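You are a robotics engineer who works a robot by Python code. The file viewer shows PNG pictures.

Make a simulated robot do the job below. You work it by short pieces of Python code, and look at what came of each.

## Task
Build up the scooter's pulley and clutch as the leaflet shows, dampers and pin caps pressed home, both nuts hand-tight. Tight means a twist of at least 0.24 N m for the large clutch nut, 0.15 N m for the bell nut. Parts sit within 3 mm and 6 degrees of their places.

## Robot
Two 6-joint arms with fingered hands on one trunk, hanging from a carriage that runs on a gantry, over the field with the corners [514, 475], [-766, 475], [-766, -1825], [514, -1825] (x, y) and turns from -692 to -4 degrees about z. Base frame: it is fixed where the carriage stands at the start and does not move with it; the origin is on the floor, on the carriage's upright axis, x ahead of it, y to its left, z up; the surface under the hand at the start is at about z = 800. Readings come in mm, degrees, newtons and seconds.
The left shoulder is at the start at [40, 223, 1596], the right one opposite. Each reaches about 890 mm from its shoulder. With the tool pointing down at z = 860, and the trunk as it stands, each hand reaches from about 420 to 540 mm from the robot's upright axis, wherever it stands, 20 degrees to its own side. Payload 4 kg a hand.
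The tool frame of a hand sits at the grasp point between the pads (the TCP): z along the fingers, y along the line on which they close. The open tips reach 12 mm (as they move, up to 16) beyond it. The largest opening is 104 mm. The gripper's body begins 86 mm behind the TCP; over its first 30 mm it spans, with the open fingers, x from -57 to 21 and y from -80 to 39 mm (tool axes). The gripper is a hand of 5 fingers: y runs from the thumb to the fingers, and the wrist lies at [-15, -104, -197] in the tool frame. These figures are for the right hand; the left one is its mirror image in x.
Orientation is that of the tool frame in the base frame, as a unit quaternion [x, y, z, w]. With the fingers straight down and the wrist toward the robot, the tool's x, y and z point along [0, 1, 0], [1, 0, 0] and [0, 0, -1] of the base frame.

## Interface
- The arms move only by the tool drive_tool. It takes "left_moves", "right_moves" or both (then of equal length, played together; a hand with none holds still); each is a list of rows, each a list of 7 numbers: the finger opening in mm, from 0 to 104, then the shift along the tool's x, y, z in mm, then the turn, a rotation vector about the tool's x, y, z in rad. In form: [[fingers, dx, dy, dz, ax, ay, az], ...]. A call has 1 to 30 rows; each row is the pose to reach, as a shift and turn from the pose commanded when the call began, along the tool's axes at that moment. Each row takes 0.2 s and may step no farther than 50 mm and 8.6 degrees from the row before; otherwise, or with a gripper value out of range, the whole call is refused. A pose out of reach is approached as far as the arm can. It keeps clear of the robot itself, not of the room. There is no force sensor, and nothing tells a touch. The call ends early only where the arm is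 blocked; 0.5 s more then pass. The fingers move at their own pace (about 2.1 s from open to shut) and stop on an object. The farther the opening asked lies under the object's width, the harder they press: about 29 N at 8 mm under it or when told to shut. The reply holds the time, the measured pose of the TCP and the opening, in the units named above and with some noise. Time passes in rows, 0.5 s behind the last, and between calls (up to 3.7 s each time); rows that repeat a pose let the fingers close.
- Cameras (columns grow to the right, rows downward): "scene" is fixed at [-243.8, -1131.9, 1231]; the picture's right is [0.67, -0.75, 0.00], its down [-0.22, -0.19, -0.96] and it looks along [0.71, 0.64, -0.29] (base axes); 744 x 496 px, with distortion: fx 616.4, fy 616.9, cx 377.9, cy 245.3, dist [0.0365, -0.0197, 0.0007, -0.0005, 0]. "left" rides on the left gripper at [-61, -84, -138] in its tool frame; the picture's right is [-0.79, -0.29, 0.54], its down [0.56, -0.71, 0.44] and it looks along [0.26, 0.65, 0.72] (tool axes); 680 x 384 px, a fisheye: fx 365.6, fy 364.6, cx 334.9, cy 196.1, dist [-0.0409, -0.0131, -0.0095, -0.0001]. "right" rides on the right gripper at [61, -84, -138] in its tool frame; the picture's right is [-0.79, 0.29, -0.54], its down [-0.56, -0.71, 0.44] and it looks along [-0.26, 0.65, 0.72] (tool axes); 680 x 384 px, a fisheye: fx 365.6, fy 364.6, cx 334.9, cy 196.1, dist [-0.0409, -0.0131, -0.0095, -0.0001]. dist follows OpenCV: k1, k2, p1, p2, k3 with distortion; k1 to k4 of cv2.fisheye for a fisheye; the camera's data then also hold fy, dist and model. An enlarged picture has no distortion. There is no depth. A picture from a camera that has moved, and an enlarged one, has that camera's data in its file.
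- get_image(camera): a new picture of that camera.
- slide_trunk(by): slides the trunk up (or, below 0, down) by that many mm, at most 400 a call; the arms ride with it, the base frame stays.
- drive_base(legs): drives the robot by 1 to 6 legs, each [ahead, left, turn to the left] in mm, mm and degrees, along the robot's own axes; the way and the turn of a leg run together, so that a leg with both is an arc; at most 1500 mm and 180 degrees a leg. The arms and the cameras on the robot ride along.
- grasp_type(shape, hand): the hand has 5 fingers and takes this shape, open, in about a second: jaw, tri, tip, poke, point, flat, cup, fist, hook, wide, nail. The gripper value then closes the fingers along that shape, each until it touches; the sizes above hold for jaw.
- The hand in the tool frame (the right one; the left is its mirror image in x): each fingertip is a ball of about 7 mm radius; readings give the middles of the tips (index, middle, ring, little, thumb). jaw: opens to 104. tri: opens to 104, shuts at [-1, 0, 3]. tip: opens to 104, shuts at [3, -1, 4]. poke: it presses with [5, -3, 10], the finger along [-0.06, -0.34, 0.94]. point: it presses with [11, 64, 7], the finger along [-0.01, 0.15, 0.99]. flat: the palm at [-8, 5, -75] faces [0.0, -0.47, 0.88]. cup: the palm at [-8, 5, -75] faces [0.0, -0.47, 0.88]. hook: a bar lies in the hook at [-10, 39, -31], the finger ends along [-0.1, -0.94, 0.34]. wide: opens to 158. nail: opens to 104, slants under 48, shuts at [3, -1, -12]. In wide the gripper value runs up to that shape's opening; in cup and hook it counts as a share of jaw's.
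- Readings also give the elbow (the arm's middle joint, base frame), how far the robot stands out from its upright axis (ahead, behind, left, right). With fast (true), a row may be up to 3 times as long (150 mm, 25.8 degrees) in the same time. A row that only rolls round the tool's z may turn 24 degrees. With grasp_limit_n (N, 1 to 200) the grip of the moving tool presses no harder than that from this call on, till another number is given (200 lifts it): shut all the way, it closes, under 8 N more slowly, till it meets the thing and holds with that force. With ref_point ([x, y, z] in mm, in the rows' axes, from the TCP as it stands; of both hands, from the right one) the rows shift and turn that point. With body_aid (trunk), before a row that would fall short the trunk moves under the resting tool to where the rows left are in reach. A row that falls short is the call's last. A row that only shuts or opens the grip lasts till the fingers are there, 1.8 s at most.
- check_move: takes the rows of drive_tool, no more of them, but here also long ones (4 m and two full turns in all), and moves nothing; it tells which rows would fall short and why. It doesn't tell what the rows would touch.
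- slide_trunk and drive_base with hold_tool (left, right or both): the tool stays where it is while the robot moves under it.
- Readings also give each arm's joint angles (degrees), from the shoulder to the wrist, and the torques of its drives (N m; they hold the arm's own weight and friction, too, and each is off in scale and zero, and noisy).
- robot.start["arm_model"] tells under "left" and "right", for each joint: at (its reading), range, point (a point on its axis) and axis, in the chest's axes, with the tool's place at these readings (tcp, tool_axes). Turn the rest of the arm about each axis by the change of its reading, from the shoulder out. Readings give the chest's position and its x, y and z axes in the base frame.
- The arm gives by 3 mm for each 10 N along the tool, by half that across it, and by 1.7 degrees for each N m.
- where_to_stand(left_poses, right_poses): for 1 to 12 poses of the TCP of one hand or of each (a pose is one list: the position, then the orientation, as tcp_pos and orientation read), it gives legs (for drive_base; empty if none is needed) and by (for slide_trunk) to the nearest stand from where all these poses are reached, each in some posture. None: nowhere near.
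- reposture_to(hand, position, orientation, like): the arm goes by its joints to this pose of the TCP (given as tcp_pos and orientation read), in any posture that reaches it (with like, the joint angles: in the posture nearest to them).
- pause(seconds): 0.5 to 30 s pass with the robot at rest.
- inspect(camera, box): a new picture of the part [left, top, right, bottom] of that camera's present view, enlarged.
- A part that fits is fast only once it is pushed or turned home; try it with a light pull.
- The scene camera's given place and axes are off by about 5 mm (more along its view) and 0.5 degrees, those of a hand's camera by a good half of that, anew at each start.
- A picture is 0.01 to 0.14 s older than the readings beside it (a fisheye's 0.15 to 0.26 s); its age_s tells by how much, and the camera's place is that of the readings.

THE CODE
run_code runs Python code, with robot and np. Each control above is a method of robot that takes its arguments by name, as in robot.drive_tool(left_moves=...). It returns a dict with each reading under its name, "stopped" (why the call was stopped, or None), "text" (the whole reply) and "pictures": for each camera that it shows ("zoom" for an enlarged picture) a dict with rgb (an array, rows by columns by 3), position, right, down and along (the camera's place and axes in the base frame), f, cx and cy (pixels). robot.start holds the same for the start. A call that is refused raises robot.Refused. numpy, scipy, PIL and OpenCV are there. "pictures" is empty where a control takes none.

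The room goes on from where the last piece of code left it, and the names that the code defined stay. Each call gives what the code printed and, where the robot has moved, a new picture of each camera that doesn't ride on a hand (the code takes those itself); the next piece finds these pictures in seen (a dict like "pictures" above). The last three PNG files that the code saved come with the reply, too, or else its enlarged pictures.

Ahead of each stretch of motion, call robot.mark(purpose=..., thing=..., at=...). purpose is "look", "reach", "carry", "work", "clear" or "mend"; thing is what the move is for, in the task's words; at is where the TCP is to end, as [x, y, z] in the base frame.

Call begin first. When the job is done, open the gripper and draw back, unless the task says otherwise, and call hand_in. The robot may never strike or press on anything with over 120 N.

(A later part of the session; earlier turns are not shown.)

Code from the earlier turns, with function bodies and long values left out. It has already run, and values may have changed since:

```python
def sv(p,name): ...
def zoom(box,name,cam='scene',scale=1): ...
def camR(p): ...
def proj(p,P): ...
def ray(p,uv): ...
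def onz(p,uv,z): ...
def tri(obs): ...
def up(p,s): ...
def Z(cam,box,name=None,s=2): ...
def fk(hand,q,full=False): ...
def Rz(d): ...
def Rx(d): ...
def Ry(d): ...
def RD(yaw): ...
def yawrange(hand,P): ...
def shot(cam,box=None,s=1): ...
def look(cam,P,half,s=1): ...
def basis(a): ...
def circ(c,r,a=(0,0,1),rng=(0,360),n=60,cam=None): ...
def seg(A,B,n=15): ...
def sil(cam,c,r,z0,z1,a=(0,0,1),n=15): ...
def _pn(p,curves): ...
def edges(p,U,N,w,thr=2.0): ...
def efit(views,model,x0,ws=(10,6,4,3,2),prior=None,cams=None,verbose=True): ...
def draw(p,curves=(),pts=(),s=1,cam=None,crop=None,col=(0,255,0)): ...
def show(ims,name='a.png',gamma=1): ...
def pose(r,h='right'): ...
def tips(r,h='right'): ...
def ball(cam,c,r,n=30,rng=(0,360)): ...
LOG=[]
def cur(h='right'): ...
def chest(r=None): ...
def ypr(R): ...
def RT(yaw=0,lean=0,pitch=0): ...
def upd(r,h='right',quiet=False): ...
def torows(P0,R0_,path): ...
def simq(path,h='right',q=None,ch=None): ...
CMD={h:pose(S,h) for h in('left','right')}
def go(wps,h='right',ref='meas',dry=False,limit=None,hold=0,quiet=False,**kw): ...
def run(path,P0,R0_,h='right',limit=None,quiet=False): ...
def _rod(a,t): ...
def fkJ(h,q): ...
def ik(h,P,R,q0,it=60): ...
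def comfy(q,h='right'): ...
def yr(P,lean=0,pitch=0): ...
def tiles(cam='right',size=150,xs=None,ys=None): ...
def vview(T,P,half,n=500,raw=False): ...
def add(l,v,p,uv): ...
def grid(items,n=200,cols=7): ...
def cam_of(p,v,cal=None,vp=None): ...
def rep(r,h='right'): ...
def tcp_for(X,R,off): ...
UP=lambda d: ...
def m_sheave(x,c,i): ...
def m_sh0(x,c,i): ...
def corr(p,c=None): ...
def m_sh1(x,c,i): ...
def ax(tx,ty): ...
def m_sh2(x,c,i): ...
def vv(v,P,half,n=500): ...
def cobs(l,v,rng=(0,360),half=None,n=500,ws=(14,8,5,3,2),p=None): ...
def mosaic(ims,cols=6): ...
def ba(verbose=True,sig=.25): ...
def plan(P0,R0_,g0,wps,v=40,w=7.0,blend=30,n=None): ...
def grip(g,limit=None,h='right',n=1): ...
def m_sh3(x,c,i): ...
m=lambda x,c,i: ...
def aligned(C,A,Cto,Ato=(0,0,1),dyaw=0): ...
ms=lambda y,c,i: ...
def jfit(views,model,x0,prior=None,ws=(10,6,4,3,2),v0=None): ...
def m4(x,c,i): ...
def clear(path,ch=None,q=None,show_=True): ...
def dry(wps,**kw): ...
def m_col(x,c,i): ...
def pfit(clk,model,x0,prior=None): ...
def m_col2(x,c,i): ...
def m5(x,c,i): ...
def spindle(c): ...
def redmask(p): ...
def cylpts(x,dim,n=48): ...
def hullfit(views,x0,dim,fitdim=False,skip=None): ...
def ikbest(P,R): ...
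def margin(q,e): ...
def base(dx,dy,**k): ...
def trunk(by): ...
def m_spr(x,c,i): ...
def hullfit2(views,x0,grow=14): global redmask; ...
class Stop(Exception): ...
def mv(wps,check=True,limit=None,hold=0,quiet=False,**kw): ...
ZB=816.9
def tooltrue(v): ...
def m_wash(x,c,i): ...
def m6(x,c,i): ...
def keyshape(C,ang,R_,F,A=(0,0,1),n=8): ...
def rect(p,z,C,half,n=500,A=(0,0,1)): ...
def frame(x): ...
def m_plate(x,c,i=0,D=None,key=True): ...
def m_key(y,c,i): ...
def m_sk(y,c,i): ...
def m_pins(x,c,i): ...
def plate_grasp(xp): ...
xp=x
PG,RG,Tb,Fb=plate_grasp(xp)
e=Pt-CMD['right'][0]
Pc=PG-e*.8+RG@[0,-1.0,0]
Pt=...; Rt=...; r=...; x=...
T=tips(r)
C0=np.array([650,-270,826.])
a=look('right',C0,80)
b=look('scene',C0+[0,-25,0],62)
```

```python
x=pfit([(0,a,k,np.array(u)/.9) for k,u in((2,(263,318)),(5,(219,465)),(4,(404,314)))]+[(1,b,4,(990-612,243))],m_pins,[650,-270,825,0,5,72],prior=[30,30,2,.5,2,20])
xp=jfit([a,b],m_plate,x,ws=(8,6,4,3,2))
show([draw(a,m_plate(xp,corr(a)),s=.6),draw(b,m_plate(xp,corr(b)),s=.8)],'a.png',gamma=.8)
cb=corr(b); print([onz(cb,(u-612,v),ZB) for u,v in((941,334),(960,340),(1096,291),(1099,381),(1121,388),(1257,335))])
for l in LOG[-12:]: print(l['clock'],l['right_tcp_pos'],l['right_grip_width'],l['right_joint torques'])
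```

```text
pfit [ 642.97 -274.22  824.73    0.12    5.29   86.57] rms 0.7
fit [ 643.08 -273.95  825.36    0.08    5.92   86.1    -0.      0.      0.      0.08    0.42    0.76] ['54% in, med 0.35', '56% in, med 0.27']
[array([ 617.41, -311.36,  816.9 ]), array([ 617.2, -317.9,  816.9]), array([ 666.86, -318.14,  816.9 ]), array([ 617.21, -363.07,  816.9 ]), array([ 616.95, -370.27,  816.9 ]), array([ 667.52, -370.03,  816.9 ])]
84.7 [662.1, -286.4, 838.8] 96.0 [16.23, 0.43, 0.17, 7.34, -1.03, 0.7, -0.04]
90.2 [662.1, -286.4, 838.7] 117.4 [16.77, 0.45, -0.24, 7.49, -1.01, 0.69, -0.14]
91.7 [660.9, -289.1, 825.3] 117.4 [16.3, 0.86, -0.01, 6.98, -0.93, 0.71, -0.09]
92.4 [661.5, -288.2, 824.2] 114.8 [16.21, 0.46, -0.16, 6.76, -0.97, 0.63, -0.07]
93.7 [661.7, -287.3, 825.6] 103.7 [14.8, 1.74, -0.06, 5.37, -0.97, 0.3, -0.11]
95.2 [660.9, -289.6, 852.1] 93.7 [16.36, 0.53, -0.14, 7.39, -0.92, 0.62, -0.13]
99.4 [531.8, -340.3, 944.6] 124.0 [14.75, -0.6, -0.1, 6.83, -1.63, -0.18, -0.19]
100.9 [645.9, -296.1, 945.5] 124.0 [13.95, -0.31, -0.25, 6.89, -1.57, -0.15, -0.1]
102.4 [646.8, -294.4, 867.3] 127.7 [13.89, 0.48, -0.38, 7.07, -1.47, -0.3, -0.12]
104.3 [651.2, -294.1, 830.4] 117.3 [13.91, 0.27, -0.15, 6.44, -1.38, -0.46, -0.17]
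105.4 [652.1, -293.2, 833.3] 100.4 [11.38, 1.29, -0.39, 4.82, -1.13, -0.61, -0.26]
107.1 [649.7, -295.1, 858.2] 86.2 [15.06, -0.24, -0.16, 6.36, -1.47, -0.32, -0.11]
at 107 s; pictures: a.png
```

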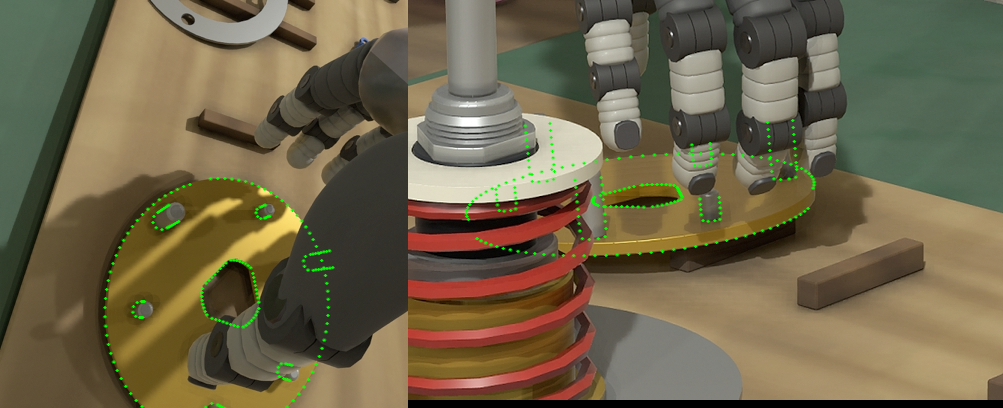

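```python
robot.mark(purpose='mend',thing='drive plate',at=[642,-346,828])
RPu=RT(-91.5,0,-6.5); th=np.array([0,-69,-3.5]); d_=np.array([np.cos(np.radians(88.5)),np.sin(np.radians(88.5)),0])
Tstart=np.r_[xp[:2],823.2]+d_*65; Ps=Tstart-RPu@th; print(Ps,Ps+RPu@[-10,69,-2],Ps+RPu@[-32,69,-6],Ps+RPu@[12,68,-4])
w=[(Ps+UP(32),RPu,125,10),(Ps,RPu,125,8)]; dry(w); r=mv(w,limit=200); print(r['right_fingertips'],r['right_joint torques'])
a=look('right',xp[:3]+[0,20,0],72); b=look('scene',xp[:3]+[0,-10,5],55)
x=jfit([a,b],m_plate,xp,prior=[1,1,.5,.3,.3,1],ws=(12,8,6,4,3,2)); Pt,Rt=tooltrue(a); print('true-cmd',Pt-CMD['right'][0])
T=tips(r); show([draw(a,[],T,s=.75),draw(b,[],T)],'a.png',gamma=.8)
```

```text
[ 642.97 -277.9   827.53] [ 631.19 -345.94  837.33] [ 609.21 -344.91  841.31] [ 653.21 -345.3   839.21]
9 rows; ik err 0.0 q [ 15.  -9.  42. -54. -83. 112.] [ 18.  -6.  52. -40. -74. 118.] step 6.0 {'table': (-7, 'tip')}
every row is in reach
t=109.2  [ 643.9 -277.9  828.1] ypr [-91.27   0.19  -6.42] | -cmd [ 0.93 -0.    0.57] [ 0.07 -0.19  0.25] w 125.1 q [ 17  -8   0  42 -54 -74 117] cz 1472.5
[[11.7, 69.7, -2.6], [-10.2, 68.7, -2.2], [-31.6, 69.6, -6.0], [-55.7, 61.6, -23.1], [-0.2, -69.5, -4.2]] [13.16, -1.34, -0.06, 6.58, -1.43, -0.4, -0.12]
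fit [ 643.17 -273.64  825.27    0.1     5.82   86.19   -0.      0.     -0.      0.56    0.94    0.73] ['64% in, med 0.40', '44% in, med 0.44']
true-cmd [-0.32  0.01 -0.04]
at 109 s; pictures: scene, a.png
```

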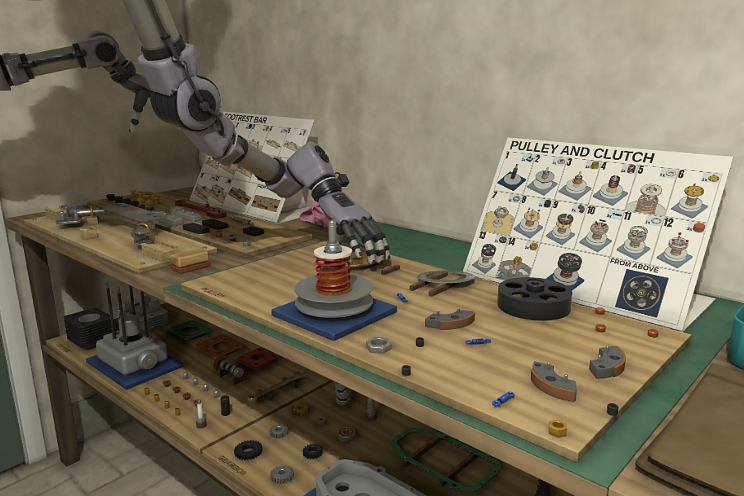

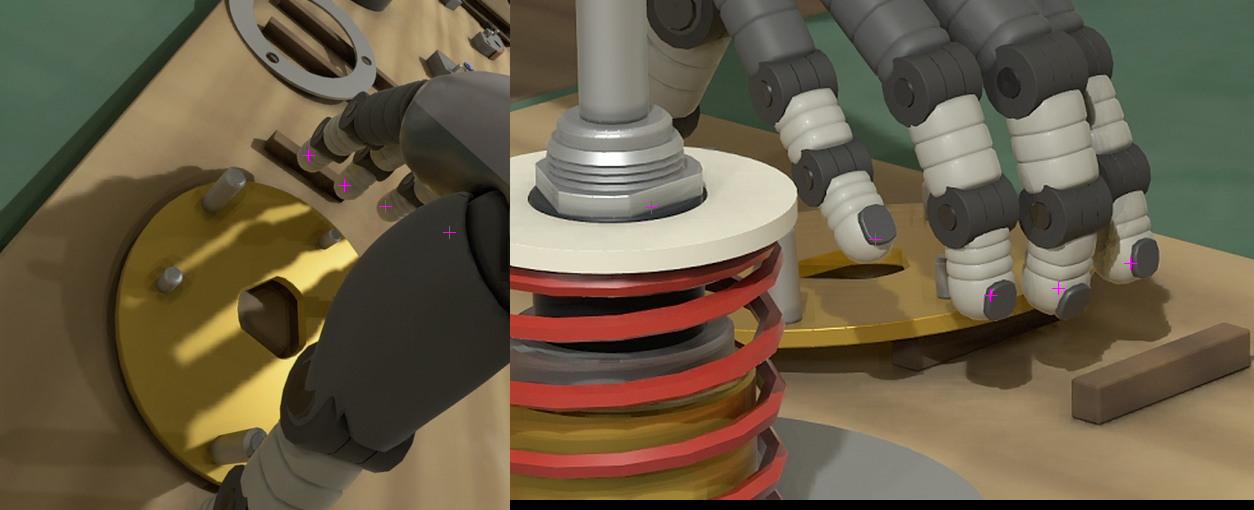

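```python
xp=x; P,R=CMD['right']; r=mv([(P-d_*38,R,None,6)]); print(r['right_joint torques'])
def tryfit(views,model,starts,prior,ws=(14,8,5,3,2)):
    best=None
    for x0 in starts:
        x=efit(views,model,x0,prior=prior,ws=ws,verbose=False); sc=[]
        for i,v in enumerate(views):
            U,N=_pn(corr(v),model(x,corr(v),i)); E,ok=edges(v,U,N,2); sc.append(np.mean(ok&(abs(((U-E)*N).sum(1))<1)))
        if best is None or np.mean(sc)>best[0]: best=(np.mean(sc),x)
    return jfit(views,model,best[1],prior=prior,ws=(5,3,2))
x0=xp.copy(); x0[:3]+=-d_*33+UP(2.8); x0[4]=9
a=look('right',x0[:3],72); b=look('scene',x0[:3],55)
x=tryfit([a,b],m_plate,[x0+[dx,dy,0,0,0,t] for dx,t in((0,0),(-2,-3),(2,3)) for dy in(-2,2)],[6,6,3,2,3,8])
show([draw(a,m_plate(x,corr(a)),s=.65),draw(b,m_plate(x,corr(b)),s=.85)],'a.png',gamma=.8)
```

```text
t=111.2  [ 642.6 -314.6  829.6] ypr [-91.27   0.18  -6.31] | -cmd [0.62 1.28 2.07] [ 0.19 -0.19  0.25] w 125.2 q [ 17  -5   0  44 -51 -72 115] cz 1472.5
[12.93, 1.75, -0.32, 6.73, -1.6, -0.57, -0.08]
fit [ 643.   -304.82  828.28   -0.24    9.11   84.51    0.      0.     -0.      0.01   -0.02    0.01] ['61% in, med 0.36', '41% in, med 0.72']
at 111 s; pictures: scene, a.png
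```

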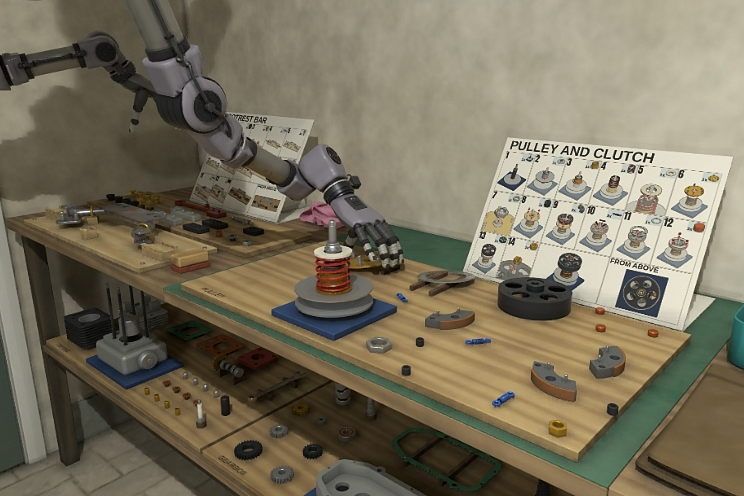

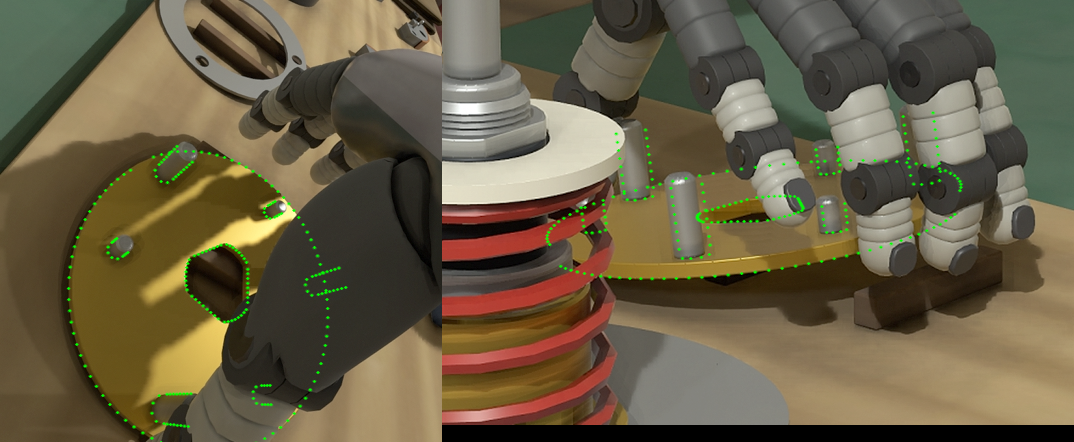

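```python
P,R=CMD['right']; r=mv([(P+[0,-34,0],R,None,5)]); print(r['right_joint torques'])
x0=np.array([643,-339.5,829,0,0,83.])
a=look('right',x0[:3],72); b=look('scene',x0[:3],55)
x=tryfit([a,b],m_plate,[x0+[dx,dy,0,0,0,t] for dx,t in((0,0),(-2,-3),(2,3)) for dy in(-2,2)],[6,6,3,2,3,8])
show([draw(a,m_plate(x,corr(a)),s=.65),draw(b,m_plate(x,corr(b)),s=.85)],'a.png',gamma=.8)
```

```text
t=113.4  [ 641.8 -349.9  827.7] ypr [-91.27   0.19  -6.42] | -cmd [-0.18 -0.02  0.17] [ 0.07 -0.19  0.25] w 123.6 q [ 17  -1   0  43 -48 -70 113] cz 1472.5
[13.16, 2.11, 0.06, 6.59, -1.51, -0.45, -0.13]
fit [ 639.42 -339.35  828.39    0.13    0.07   81.3    -0.      0.      0.      0.17   -0.07    0.1 ] ['22% in, med 0.97', '51% in, med 0.49']
at 113 s; pictures: scene, a.png
```

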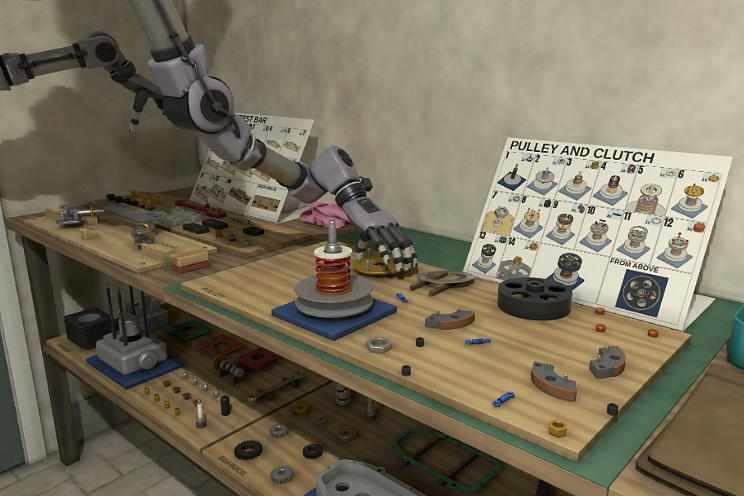

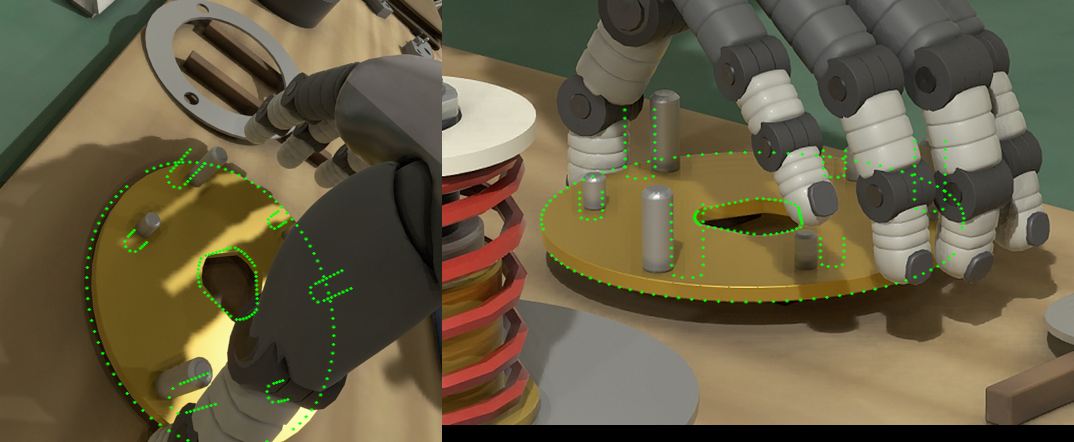

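```python
xp=tryfit([a,b],m_plate,[np.array([639.5+dx,-339.5+dy,828.5,0,0,t]) for t in(68,71,74) for dx,dy in((0,0),(-2,-2))],[6,6,3,2,3,8])
Pt,Rt=tooltrue(a); e=Pt-CMD['right'][0]; print(e)
RG=RT(-85,0,0); PG=np.r_[xp[:2],822.3]-RG@[-1,0,0]
w=[(PG+UP(4),RT(-87,0,-2),122,3),(PG,RG,116,2)]; dry(w)
r=mv(w); print(r['right_fingertips'],r['right_joint torques'])
a=look('right',xp[:3],72); b=look('scene',xp[:3],52)
x=jfit([a,b],m_plate,xp,prior=[2,2,.5,.3,.3,2],ws=(12,8,6,4,3,2)); Pt,Rt=tooltrue(a); print('true-cmd',Pt-CMD['right'][0],'in tool',Rt.T@(x[:3]-Pt))
T=tips(r); show([draw(a,m_plate(x,corr(a)),T,s=.65),draw(b,[],T)],'a.png',gamma=.8)
```

```text
fit [ 638.73 -339.88  828.71    0.08    0.12   71.4     0.      0.      0.     -0.55   -1.1     0.67] ['61% in, med 0.32', '73% in, med 0.25']
[ 0.67 -1.13  0.  ]
8 rows; ik err 0.0 q [ 13.  -1.  44. -48. -70. 103.] [ 17.  -0.  51. -41. -67. 112.] step 2.0 {'table': (-6, 'tip')}
every row is in reach
t=115.5  [ 639.7 -338.9  822. ] ypr [-84.73  -0.01  -0.23] | -cmd [-0.03  0.89 -0.3 ] [-0.23 -0.01  0.27] w 117.1 q [ 13   0   0  51 -42 -67 103] cz 1472.5
[[11.8, 64.0, -0.1], [-10.1, 64.6, -0.4], [-31.3, 65.3, -3.1], [-55.1, 59.9, -22.0], [0.1, -65.5, -1.6]] [12.22, 2.21, -0.35, 6.91, -1.36, -0.18, -0.1]
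fit [ 638.84 -341.38  828.71    0.08    0.07   71.58    0.      0.      0.     -0.66    0.62    0.04] ['65% in, med 0.41', '65% in, med 0.33']
true-cmd [ 0.08  1.49 -0.95] in tool [-1.25  3.01 -7.35]
at 115 s; pictures: scene, a.png
```

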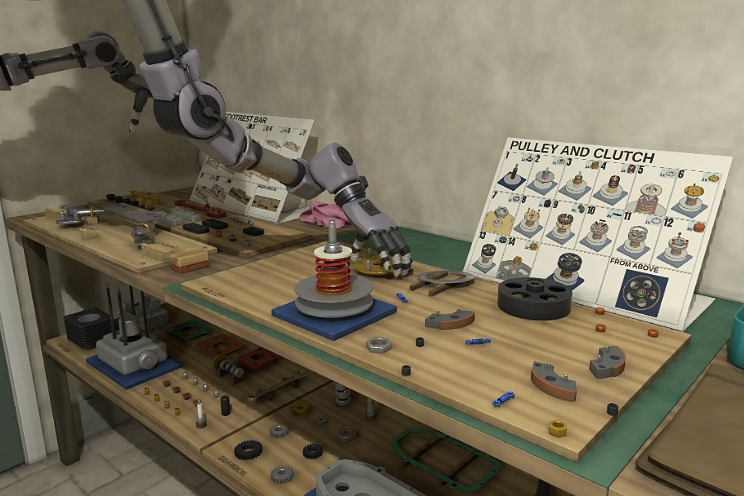

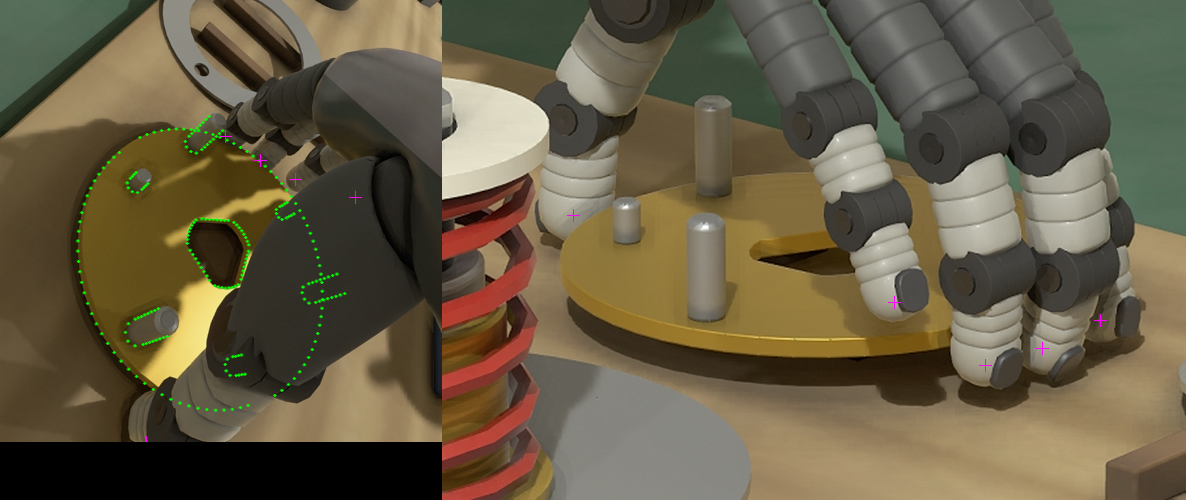

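```python
xp=x; P,R=CMD['right']; r=mv([(P+R@[0,2.3,-.5],R,112)],quiet=True); r=grip(92,limit=24); print(r['right_fingertips'],r['right_joint torques'])
robot.mark(purpose='carry',thing='drive plate',at=[417,-435,928])
P,R=CMD['right']; r=mv([(P+UP(13),R,None,4)]); print(r['right_fingertips'],r['right_joint torques'])
x0=xp+[0,0,10,0,0,0]; a=look('right',x0[:3],72); b=look('scene',x0[:3],52)
x=tryfit([a,b],m_plate,[x0+[0,0,dz,0,0,0] for dz in(-10,-3,0,2)],[4,4,5,3,3,4]); Pt,Rt=tooltrue(a); print('true-cmd',Pt-CMD['right'][0],'in tool',Rt.T@(x[:3]-Pt))
T=tips(r); show([draw(a,m_plate(x,corr(a)),T,s=.65),draw(b,[],T)],'a.png',gamma=.8)
```

```text
t=117.2  [ 640.8 -342.7  826.3] ypr [-84.96   0.22  -0.12] | -cmd [ 0.87 -0.62  3.5 ] [-0.1  -0.23  0.04] w 104.8 q [ 13   0   0  52 -41 -67 102] cz 1472.6
   tips [[10.7, 58.7, 3.2], [-10.2, 59.1, 2.9]] [-0.7, -58.0, 2.2]
[[10.7, 58.7, 3.2], [-10.2, 59.1, 2.9], [-30.3, 54.9, -0.2], [-54.3, 50.3, -16.0], [-0.7, -58.0, 2.2]] [9.66, 0.97, 0.14, 4.82, -0.66, -0.19, -0.31]
t=118.9  [ 639.2 -342.3  835. ] ypr [-84.84  -0.12  -0.22] | -cmd [-0.73 -0.22 -0.8 ] [-0.23  0.1   0.16] w 54.6 q [ 12   0   0  55 -40 -69 100] cz 1472.3
[[8.9, 35.2, 3.6], [-9.8, 35.0, 3.7], [-29.3, 37.4, 1.0], [-50.3, 36.7, -12.2], [-0.9, -34.3, 2.9]] [13.14, 1.1, -0.29, 7.04, -1.05, -0.04, -0.11]
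fit [ 636.89 -342.17  836.83    0.81    0.91   71.23   -0.     -0.      0.     -0.05    0.53    0.51] ['9% in, med 1.39', '29% in, med 0.72']
true-cmd [-1.11 -0.14 -1.46] in tool [-1.92 -0.22 -2.49]
at 119 s; pictures: scene, a.png
```

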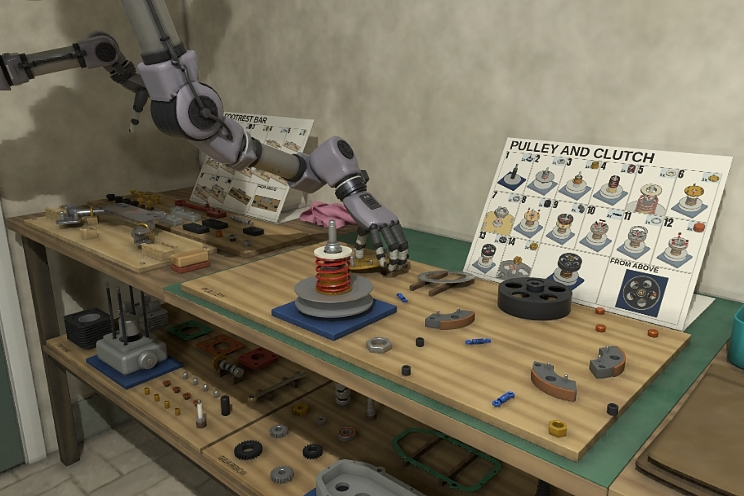

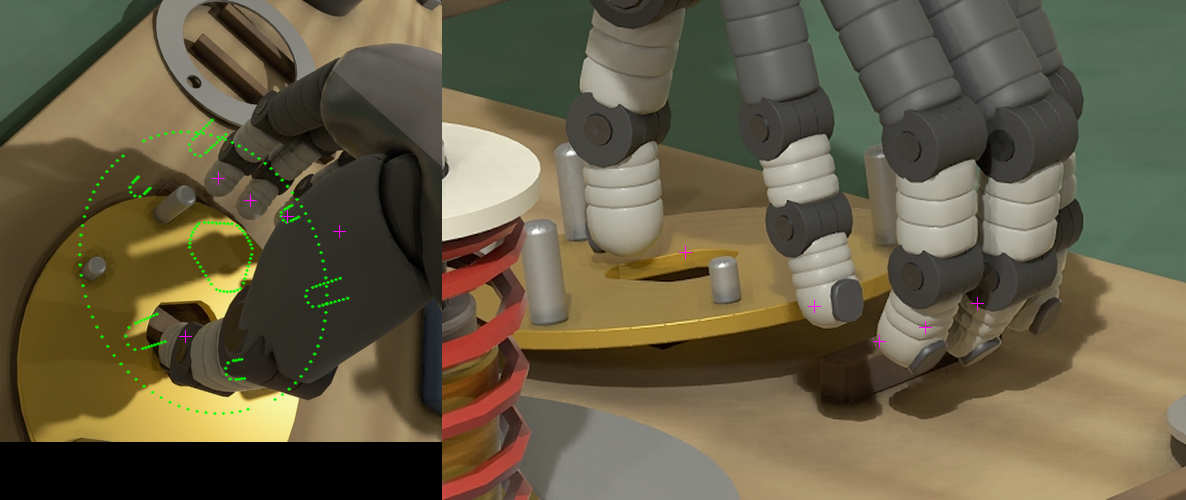

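```python
C0=np.array([635,-305,828.])
a=look('right',C0,75); b=look('scene',C0+[10,-15,0],58)
xp=tryfit([a,b],m_plate,[np.array([X,Y,828,0,9,t]) for X in(628,634,640) for Y in(-310,-305,-300) for t in(76,82,88)],[6,6,3,2,3,8])
# far edge of the board, in stored views
em=lambda y,c,i:[seg([y[0],-420,y[2]],[y[1],-130,y[2]],60)]
ev=[vv(v,[727,-280,816],160,900) for v in('s0','s5','s6','scene0')]
ye=efit(ev,em,[725,725,816.5],ws=(12,8,5,3,2))
show([draw(a,m_plate(xp,corr(a))+em(ye,0,0),s=.65),draw(b,m_plate(xp,corr(b))+em(ye,0,0),s=.85)],'a.png',gamma=.8)
```

```text
fit [ 633.7  -304.7   828.29    0.26    8.85   74.69    0.      0.     -0.      0.23   -0.     -0.23] ['36% in, med 0.79', '49% in, med 0.52']
fit [726.81 726.89 815.94] ['91% in, med 0.35', '93% in, med 0.47', '90% in, med 0.07', '81% in, med 0.24']
at 119 s; pictures: a.png
```

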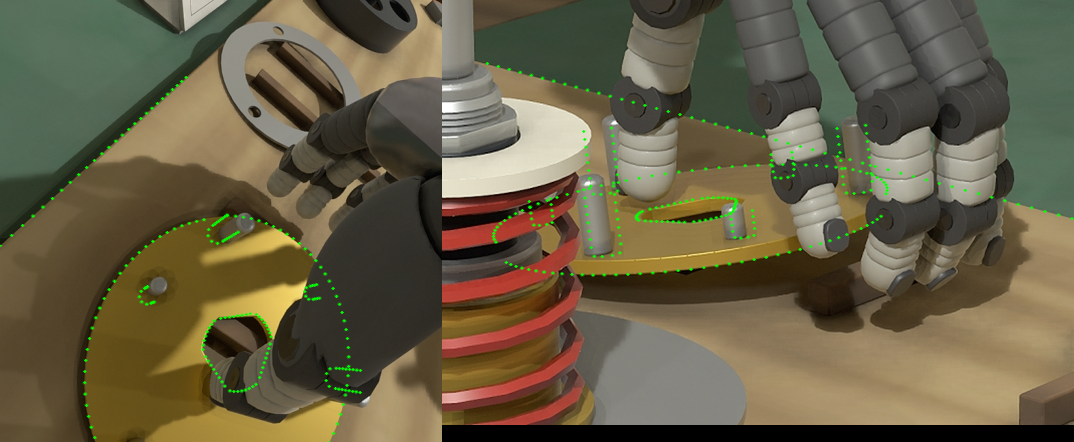

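```python
ZB=816.1
robot.mark(purpose='mend',thing='drive plate',at=[680,-344,828])
P,R=CMD['right']; RPu=RT(-42,0,-7); d_=np.array([np.cos(np.radians(138)),np.sin(np.radians(138)),0])
Ts=np.r_[xp[:2],826]+d_*67; Ps=Ts-RPu@th
w=[(P+UP(28),R,100,12),(Ps+UP(35),RPu,125)]; dry(w); r=mv(w,limit=200); print(r['right_fingertips'])
a=look('right',xp[:3],75); b=look('scene',xp[:3]+[10,-15,0],58)
xp=tryfit([a,b],m_plate,[xp+[X,Y,0,0,0,t] for X,Y in((0,0),(0,4),(-3,2)) for t in(-6,-3,0)],[6,6,3,2,3,8])
show([draw(a,m_plate(xp,corr(a)),s=.65),draw(b,m_plate(xp,corr(b)),s=.85)],'a.png',gamma=.8)
```

```text
11 rows; ik err 0.0 q [ -4.  -2.  57. -44. -74.  64.] [ 12.  -0.  77. -39. -46.  99.] step 5.0 {'table': (15, 'tip')}
every row is in reach
t=122.1  [ 635.3 -305.4  866.4] ypr [-41.75  -0.01  -7.03] | -cmd [0.18 0.58 0.46] [-0.03 -0.02  0.25] w 125.2 q [ -4  -1   0  78 -42 -46  64] cz 1472.5
[[12.1, 68.5, -4.1], [-10.2, 69.5, -2.0], [-32.4, 68.8, -6.1], [-55.9, 61.4, -23.0], [-0.4, -70.6, -3.8]]
fit [ 634.84 -305.65  828.28    0.09    9.17   69.23    0.      0.     -0.      0.18   -0.35    0.6 ] ['65% in, med 0.39', '77% in, med 0.20']
at 122 s; pictures: scene, a.png
```

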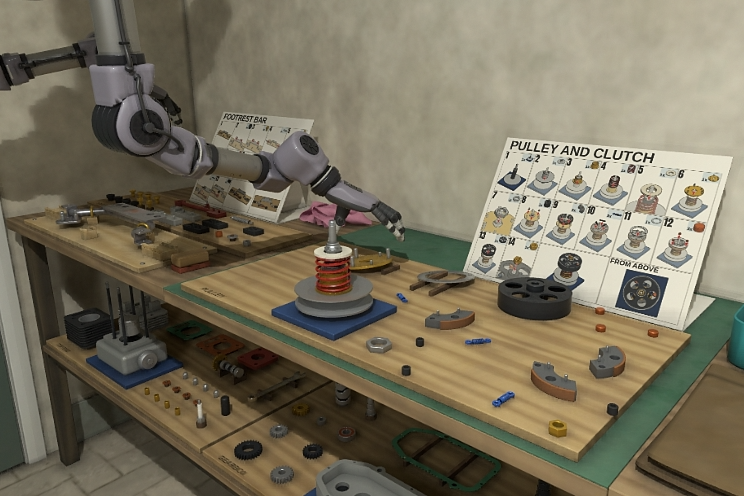

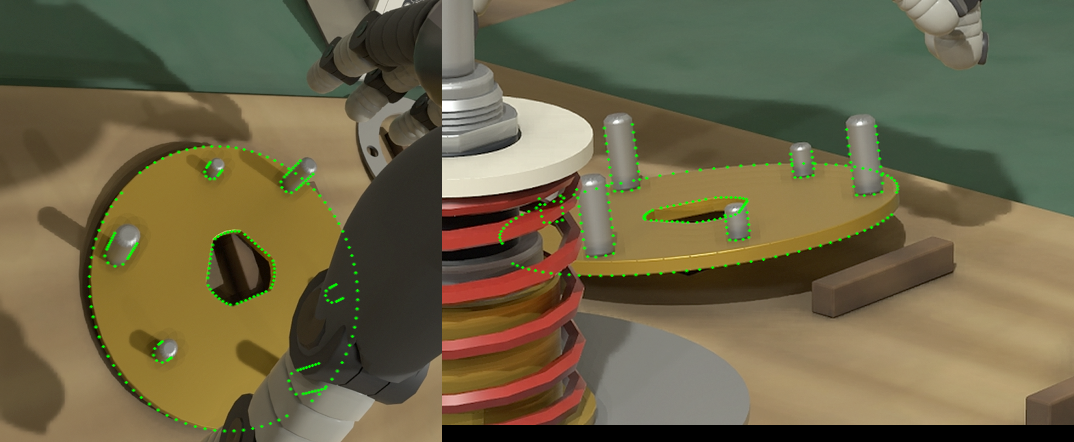

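```python
d_=np.array([np.cos(np.radians(141)),np.sin(np.radians(141)),0]); RPu=RT(-39,0,-7)
Ps=np.r_[xp[:2],824]+d_*66.5-RPu@th
r=mv([(Ps+UP(10),RPu,125,12),(Ps,RPu,125,6),(Ps-d_*38+UP(2),RPu,125,6)],blend=3); print(r['right_joint torques'])
x0=np.r_[xp[:2]-d_[:2]*32,828.7,0,0,69]
a=look('right',x0[:3],72); b=look('scene',x0[:3],55)
x=tryfit([a,b],m_plate,[x0+[dx,dy,0,0,0,t] for dx,dy in((0,0),(-3,-3),(3,3)) for t in(-5,0,5)],[6,6,3,2,3,8])
Pt,Rt=tooltrue(a); print('in tool',Rt.T@(x[:3]-Pt))
show([draw(a,m_plate(x,corr(a)),s=.65),draw(b,m_plate(x,corr(b)),s=.85)],'a.png',gamma=.8)
```

```text
t=124.9  [ 665.2 -331.3  830.8] ypr [-39.13  -0.02  -6.97] | -cmd [-1.05 -0.22 -0.14] [ 0.01  0.03 -0.13] w 123.3 q [  3   3   0  62 -42 -37  68] cz 1472.5
[11.02, 3.33, -0.04, 7.58, -1.33, 0.45, -0.02]
fit [ 661.08 -326.97  828.4     0.25   -2.18   68.75   -0.     -0.     -0.     -0.06    0.09    0.37] ['17% in, med 0.74', '23% in, med 0.85']
in tool [ 0.87 -6.33  1.32]
at 125 s; pictures: scene, a.png
```

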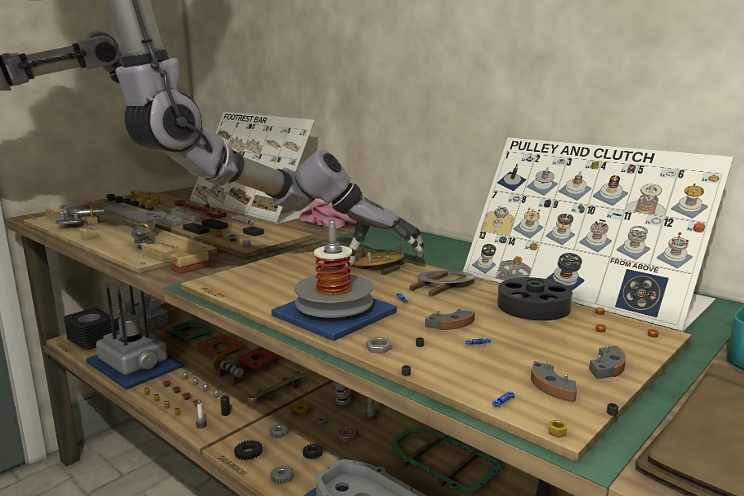

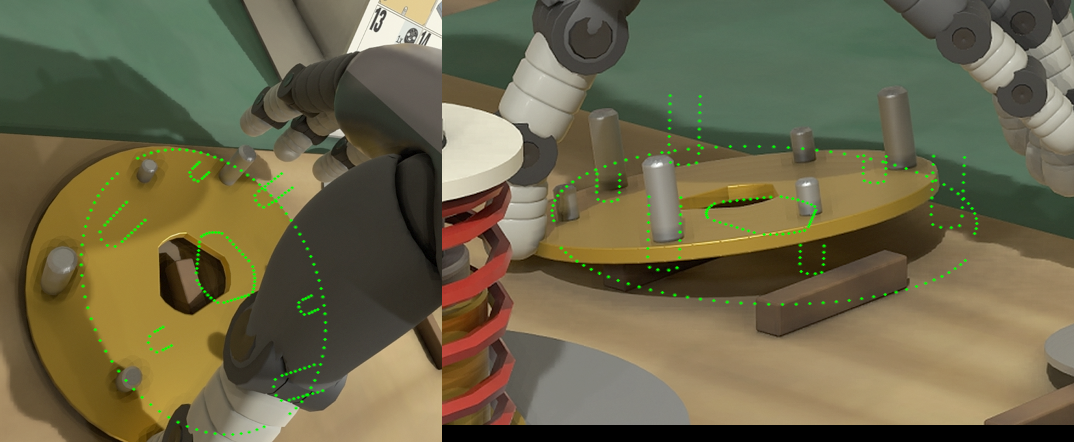

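```python
a.pop('vp',None)
x=pfit([(0,a,k,np.array(u)/.65) for k,u in((0,(63,262)),(5,(149,167)),(2,(247,152)),(3,(132,377)))]+[(1,b,k,(np.array(u)-[442,0])/.85) for k,u in((0,(603,112)),(1,(657,159)),(2,(893,90)),(5,(801,131)),(4,(807,182)))],m_pins,[666,-308,828,0,9,80])
xp=jfit([a,b],m_plate,x,ws=(6,4,3,2)); Pt,Rt=tooltrue(a); print('thumb',Pt+Rt@th, Pt-CMD['right'][0])
show([draw(a,m_plate(xp,corr(a)),s=.65),draw(b,m_plate(xp,corr(b)),s=.85)],'a.png',gamma=.8)
```

```text
pfit [ 662.44 -312.41  828.57    0.3    10.85   83.32] rms 3.4
fit [ 663.59 -312.16  829.34    0.14   10.52   83.53    0.     -0.     -0.      0.79   -1.48   -0.05] ['42% in, med 0.73', '85% in, med 0.26']
thumb [ 612.89 -288.35  827.15] [ 0.14 -0.7   1.15]
at 125 s; pictures: a.png
```

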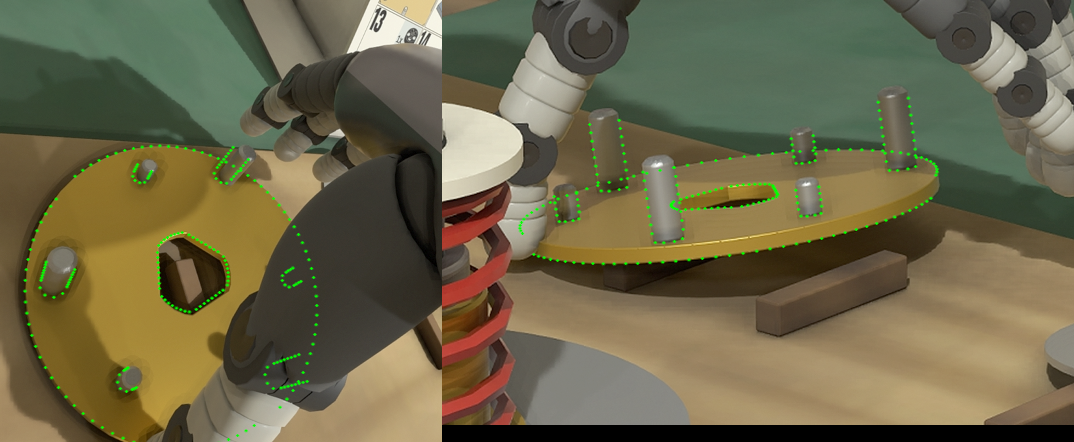

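```python
def thumb_at(azi,rad,z,C):
    R=RT(azi-180,0,-7); return np.r_[np.array(C[:2])+rad*np.array([np.cos(np.radians(azi)),np.sin(np.radians(azi))]),z]-R@th,R
P,R=CMD['right']
w=[(P+[-9,5,0],R,125,5),(*thumb_at(135,68,825,xp),125),(*thumb_at(120,67,824.5,xp),125)]; dry(w); r=mv(w,blend=5)
x0=np.r_[xp[:2],829,0,0,xp[5]]
a=look('right',x0[:3],72); b=look('scene',x0[:3],55)
x=tryfit([a,b],m_plate,[x0+[0,0,0,tx,ty,0] for tx,ty in((0,0),(0,10),(8,0),(6,6))],[6,6,3,5,5,8])
show([draw(a,m_plate(x,corr(a)),s=.65),draw(b,m_plate(x,corr(b)),s=.85)],'a.png',gamma=.8)
```

```text
8 rows; ik err 0.0 q [  2.  -2.  55. -54. -51.  68.] [  8.   3.  64. -42. -37.  91.] step 8.0 {'table': (-6, 'tip')}
every row is in reach
t=126.9  [ 665.3 -312.   830.2] ypr [-59.67  -0.06  -7.23] | -cmd [0.75 1.82 0.76] [-0.23 -0.07  0.33] w 123.3 q [  8  -2   0  55 -54 -52  91] cz 1472.5
fit [ 664.67 -312.48  826.96    7.33    2.73   83.07    0.      0.     -0.      1.13   -0.51   -1.82] ['47% in, med 0.69', '88% in, med 0.31']
at 127 s; pictures: scene, a.png
```

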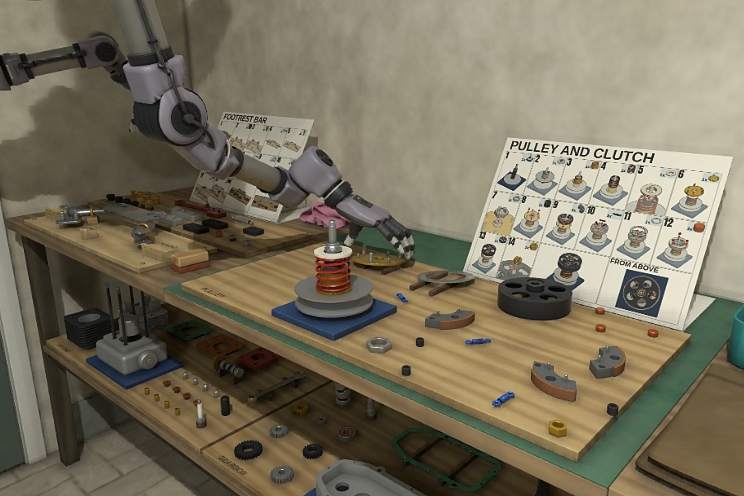

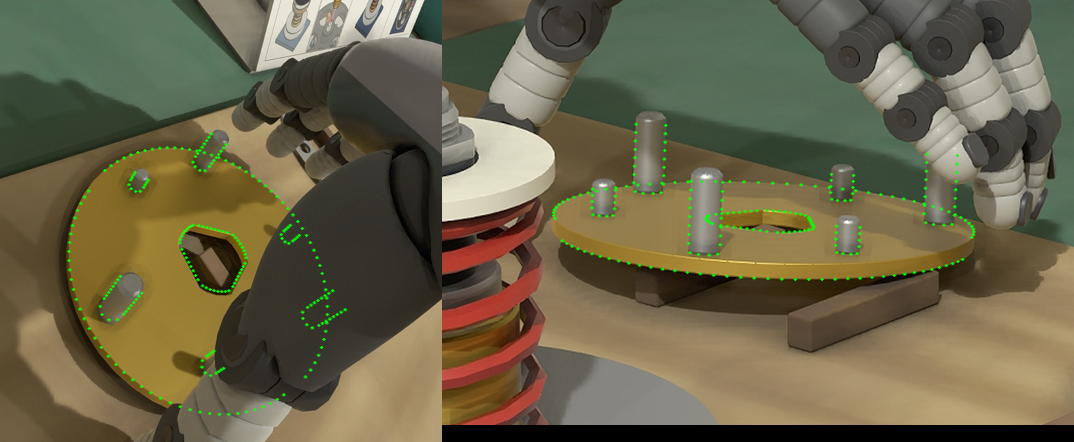

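```python
xp=x; P,R=CMD['right']; u=np.array([np.cos(np.radians(-58)),np.sin(np.radians(-58)),0])
r=mv([(P+u*33+UP(1.5),R,125,5)]); print(r['right_joint torques'])
x0=np.r_[xp[:2]+u[:2]*26,827.5,9,0,xp[5]]
a=look('right',x0[:3],72); b=look('scene',x0[:3],55)
x=tryfit([a,b],m_plate,[x0+[dx,dy,0,0,0,t] for dx,dy,t in((0,0,0),(4,3,5),(8,7,10),(-3,-2,-4),(12,12,14),(0,0,5),(4,3,0))],[6,6,3,5,5,8])
show([draw(a,m_plate(x,corr(a)),s=.65),draw(b,m_plate(x,corr(b)),s=.85)],'a.png',gamma=.8)
```

```text
t=129.2  [ 681.2 -340.9  829.9] ypr [-59.55  -0.18  -7.2 ] | -cmd [-0.84  0.9  -1.04] [-0.26  0.05  0.43] w 123.4 q [ 12   0   0  51 -51 -50  90] cz 1472.5
[12.76, 2.37, -0.35, 7.0, -1.41, 0.02, -0.04]
fit [ 683.   -328.3   826.56    8.61    0.08   90.35    0.      0.     -0.      0.56   -0.21    1.32] ['65% in, med 0.37', '88% in, med 0.25']
at 129 s; pictures: scene, a.png
```

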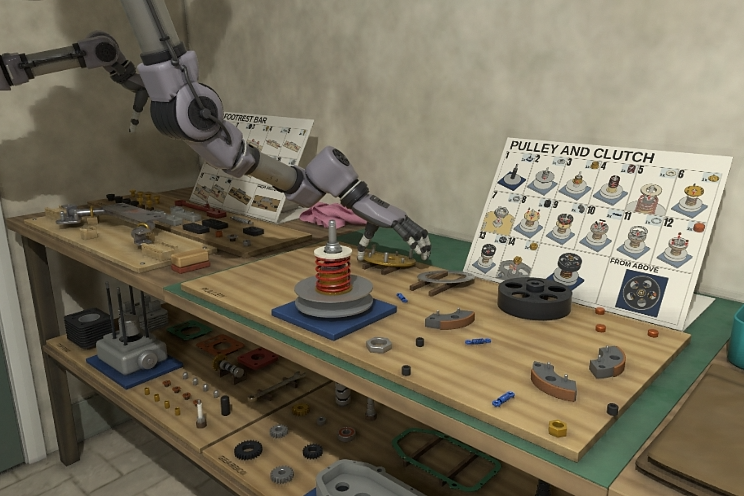

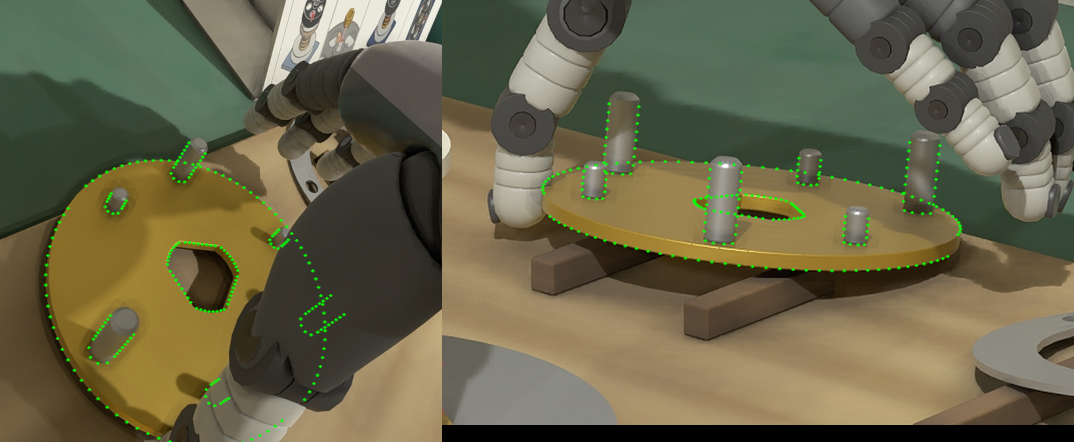

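```python
xp=x; C,A,pt=frame(xp); RG=Ry(7.2)@RT(6,0,0); PG=C-RG@[-.5,0,-9.0]
print(PG,[PG+RG@np.array(t) for t in([11,60,1.8],[-10,60,1.8],[0,-60,1])])
P,R=CMD['right']
w=[(P+[-5,7,4],R,128,6),(P+[-3,8,22],RT(-52,0,-5),128,12),(PG+A*32,RG,126),(PG+A*16,RG,122,8)]; dry(w,blend=8); r=mv(w,blend=8)
a=look('right',xp[:3],72); b=look('scene',xp[:3],55)
x=jfit([a,b],m_plate,xp,prior=[2,2,.5,.3,.3,2],ws=(12,8,6,4,3,2)); Pt,Rt=tooltrue(a); e=Pt-CMD['right'][0]; print('true-cmd',e)
xp=x; C,A,pt=frame(xp); PG=C-RG@[-.5,0,-9.0]
r=mv([(PG-e*.7,RG,120,5)]); print(r['right_fingertips'],r['right_joint torques'])
a=look('right',xp[:3],72); b=look('scene',xp[:3],55)
x=jfit([a,b],m_plate,xp,prior=[2,2,.5,.3,.3,2],ws=(12,8,6,4,3,2)); Pt,Rt=tooltrue(a); print('true-cmd',Pt-CMD['right'][0],'in tool',Rt.T@(x[:3]-Pt))
T=tips(r); show([draw(a,m_plate(x,corr(a)),T,s=.65),draw(b,[],T)],'a.png',gamma=.8)
```

```text
[ 681.82 -327.8   817.63] [array([ 739.66, -310.59,  808.51]), array([ 741.84, -331.47,  808.24]), array([ 622.5 , -334.07,  824.12])]
16 rows; ik err 0.0 q [  6.   0.  51. -51. -51. -14.] [ 12.  12.  71.  19. -44.  90.] step 11.0 {'table': (-3, 'tip')}
every row is in reach
t=132.8  [ 685.  -327.4  832.7] ypr [6.21 0.71 7.1 ] | -cmd [ 0.8   0.38 -0.76] [-0.04 -0.06  0.17] w 121.2 q [ 12  11   0  66  20 -48 -15] cz 1472.5
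fit [ 683.28 -329.55  826.71    8.64    0.06   90.22   -0.      0.     -0.      1.65    0.44    2.42] ['61% in, med 0.35', '79% in, med 0.23']
true-cmd [ 2.6  -1.71 -1.98]
t=134.1  [ 680.8 -327.1  819. ] ypr [6.21 0.71 7.1 ] | -cmd [ 0.52  0.75 -0.18] [-0.04 -0.06  0.17] w 117.2 q [ 12  11   0  62  20 -46 -16] cz 1472.5
[[12.1, 66.3, -1.2], [-9.4, 66.7, 0.2], [-31.3, 67.1, -3.8], [-56.4, 62.3, -23.1], [0.1, -67.7, -2.9]] [12.56, 4.9, 0.1, 6.94, -0.86, 0.59, -0.1]
fit [ 683.13 -329.65  826.74    8.64    0.05   90.22   -0.     -0.     -0.     -0.57    0.63    0.42] ['56% in, med 0.36', '73% in, med 0.19']
true-cmd [-0.04  0.62 -1.05] in tool [-2.62  1.52 -8.9 ]
at 134 s; pictures: scene, a.png
```

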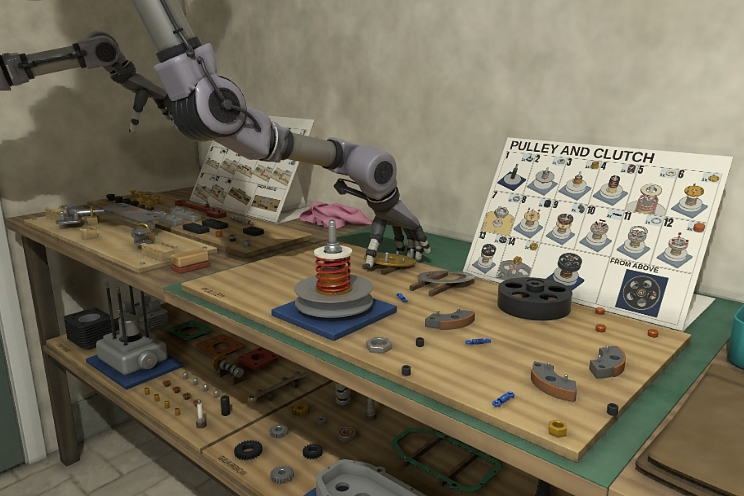

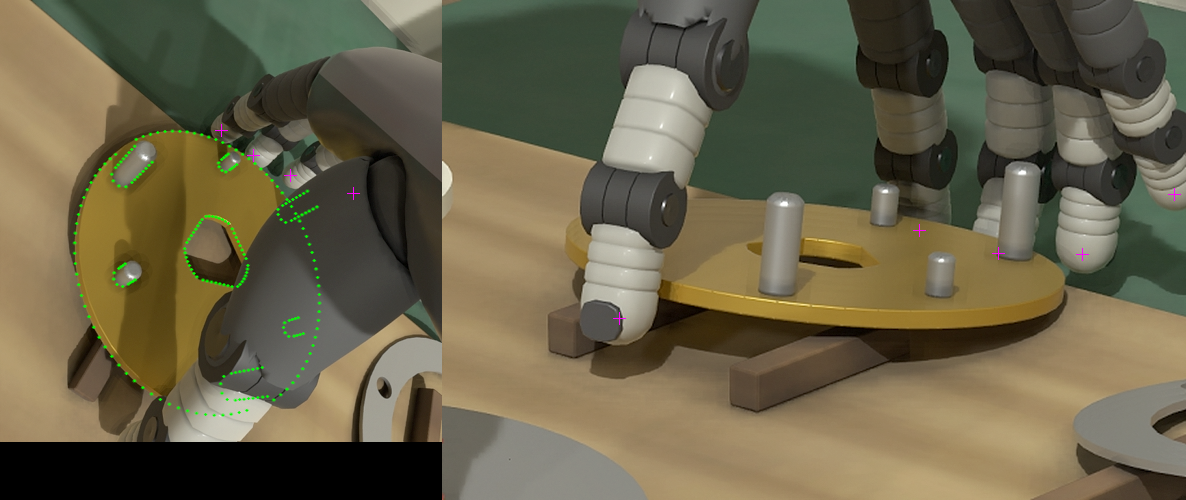

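```python
xp=x; P,R=CMD['right']; r=mv([(P+R@[-2.2,1.2,0],R,114)],quiet=True); r=grip(94,limit=12,n=4); print(r['right_fingertips'],r['right_joint torques'])
a=look('right',xp[:3],72); b0=look('scene',xp[:3],55)
x=jfit([a,b0],m_plate,xp,prior=[2,2,2,2,2,2],ws=(12,8,6,4,3,2)); Pt,Rt=tooltrue(a); print('true-cmd',Pt-CMD['right'][0],'in tool',Rt.T@(x[:3]-Pt))
robot.mark(purpose='carry',thing='drive plate',at=[417,-435,925])
P,R=CMD['right']; r=mv([(P+UP(9),R,None,2.5)]); print(r['right_fingertips'],r['right_joint torques'])
x0=x+[0,0,7,0,0,0]; a=look('right',x0[:3],72); b=look('scene',xp[:3],55)
x=tryfit([a,b],m_plate,[x0+[0,0,dz,0,0,0] for dz in(-7,-3,0,2)],[4,4,5,3,3,4]); Pt,Rt=tooltrue(a); print('true-cmd',Pt-CMD['right'][0],'in tool',Rt.T@(x[:3]-Pt))
show([draw(b0,s=.85),draw(b,m_plate(x,corr(b)),s=.85)],'a.png',gamma=.8)
```

```text
t=136.3  [ 681.6 -329.3  819.4] ypr [6.21 0.7  6.94] | -cmd [-0.09  0.61  0.4 ] [-0.03 -0.22  0.17] w 98.5 q [ 12  11   0  62  20 -46 -16] cz 1472.5
   tips [[10.8, 61.5, 2.5], [-9.5, 62.5, 2.5]] [-0.1, -55.9, 1.8]
[[10.8, 61.5, 2.5], [-9.5, 62.5, 2.5], [-30.9, 57.1, 1.2], [-54.0, 53.0, -17.6], [-0.1, -55.9, 1.8]] [12.84, 5.2, 0.15, 7.26, -0.71, 0.58, -0.09]
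fit [ 684.13 -329.98  826.67    8.67    0.05   90.61   -0.      0.     -0.      0.69    0.69    1.12] ['60% in, med 0.41', '76% in, med 0.26']
true-cmd [ 0.27 -0.71 -0.39] in tool [ 0.5   1.23 -8.26]
t=137.8  [ 681.1 -330.   826.3] ypr [6.21 0.71 7.1 ] | -cmd [-0.59 -0.09 -1.7 ] [-0.04 -0.06  0.17] w 100.1 q [ 12  11   0  64  20 -47 -15] cz 1472.5
[[11.2, 60.2, 1.8], [-9.8, 60.9, 1.0], [-30.9, 57.1, 1.2], [-54.0, 53.0, -17.6], [0.0, -58.0, 2.3]] [15.05, 5.53, 0.13, 8.63, -0.86, 0.85, -0.06]
fit [ 684.17 -329.72  830.79    8.54   -0.25   90.7     0.      0.      0.      0.51   -0.21   -0.22] ['45% in, med 0.80', '75% in, med 0.23']
true-cmd [-0.24 -0.39 -1.12] in tool [ 0.33  2.27 -4.21]
at 138 s; pictures: scene, a.png
```

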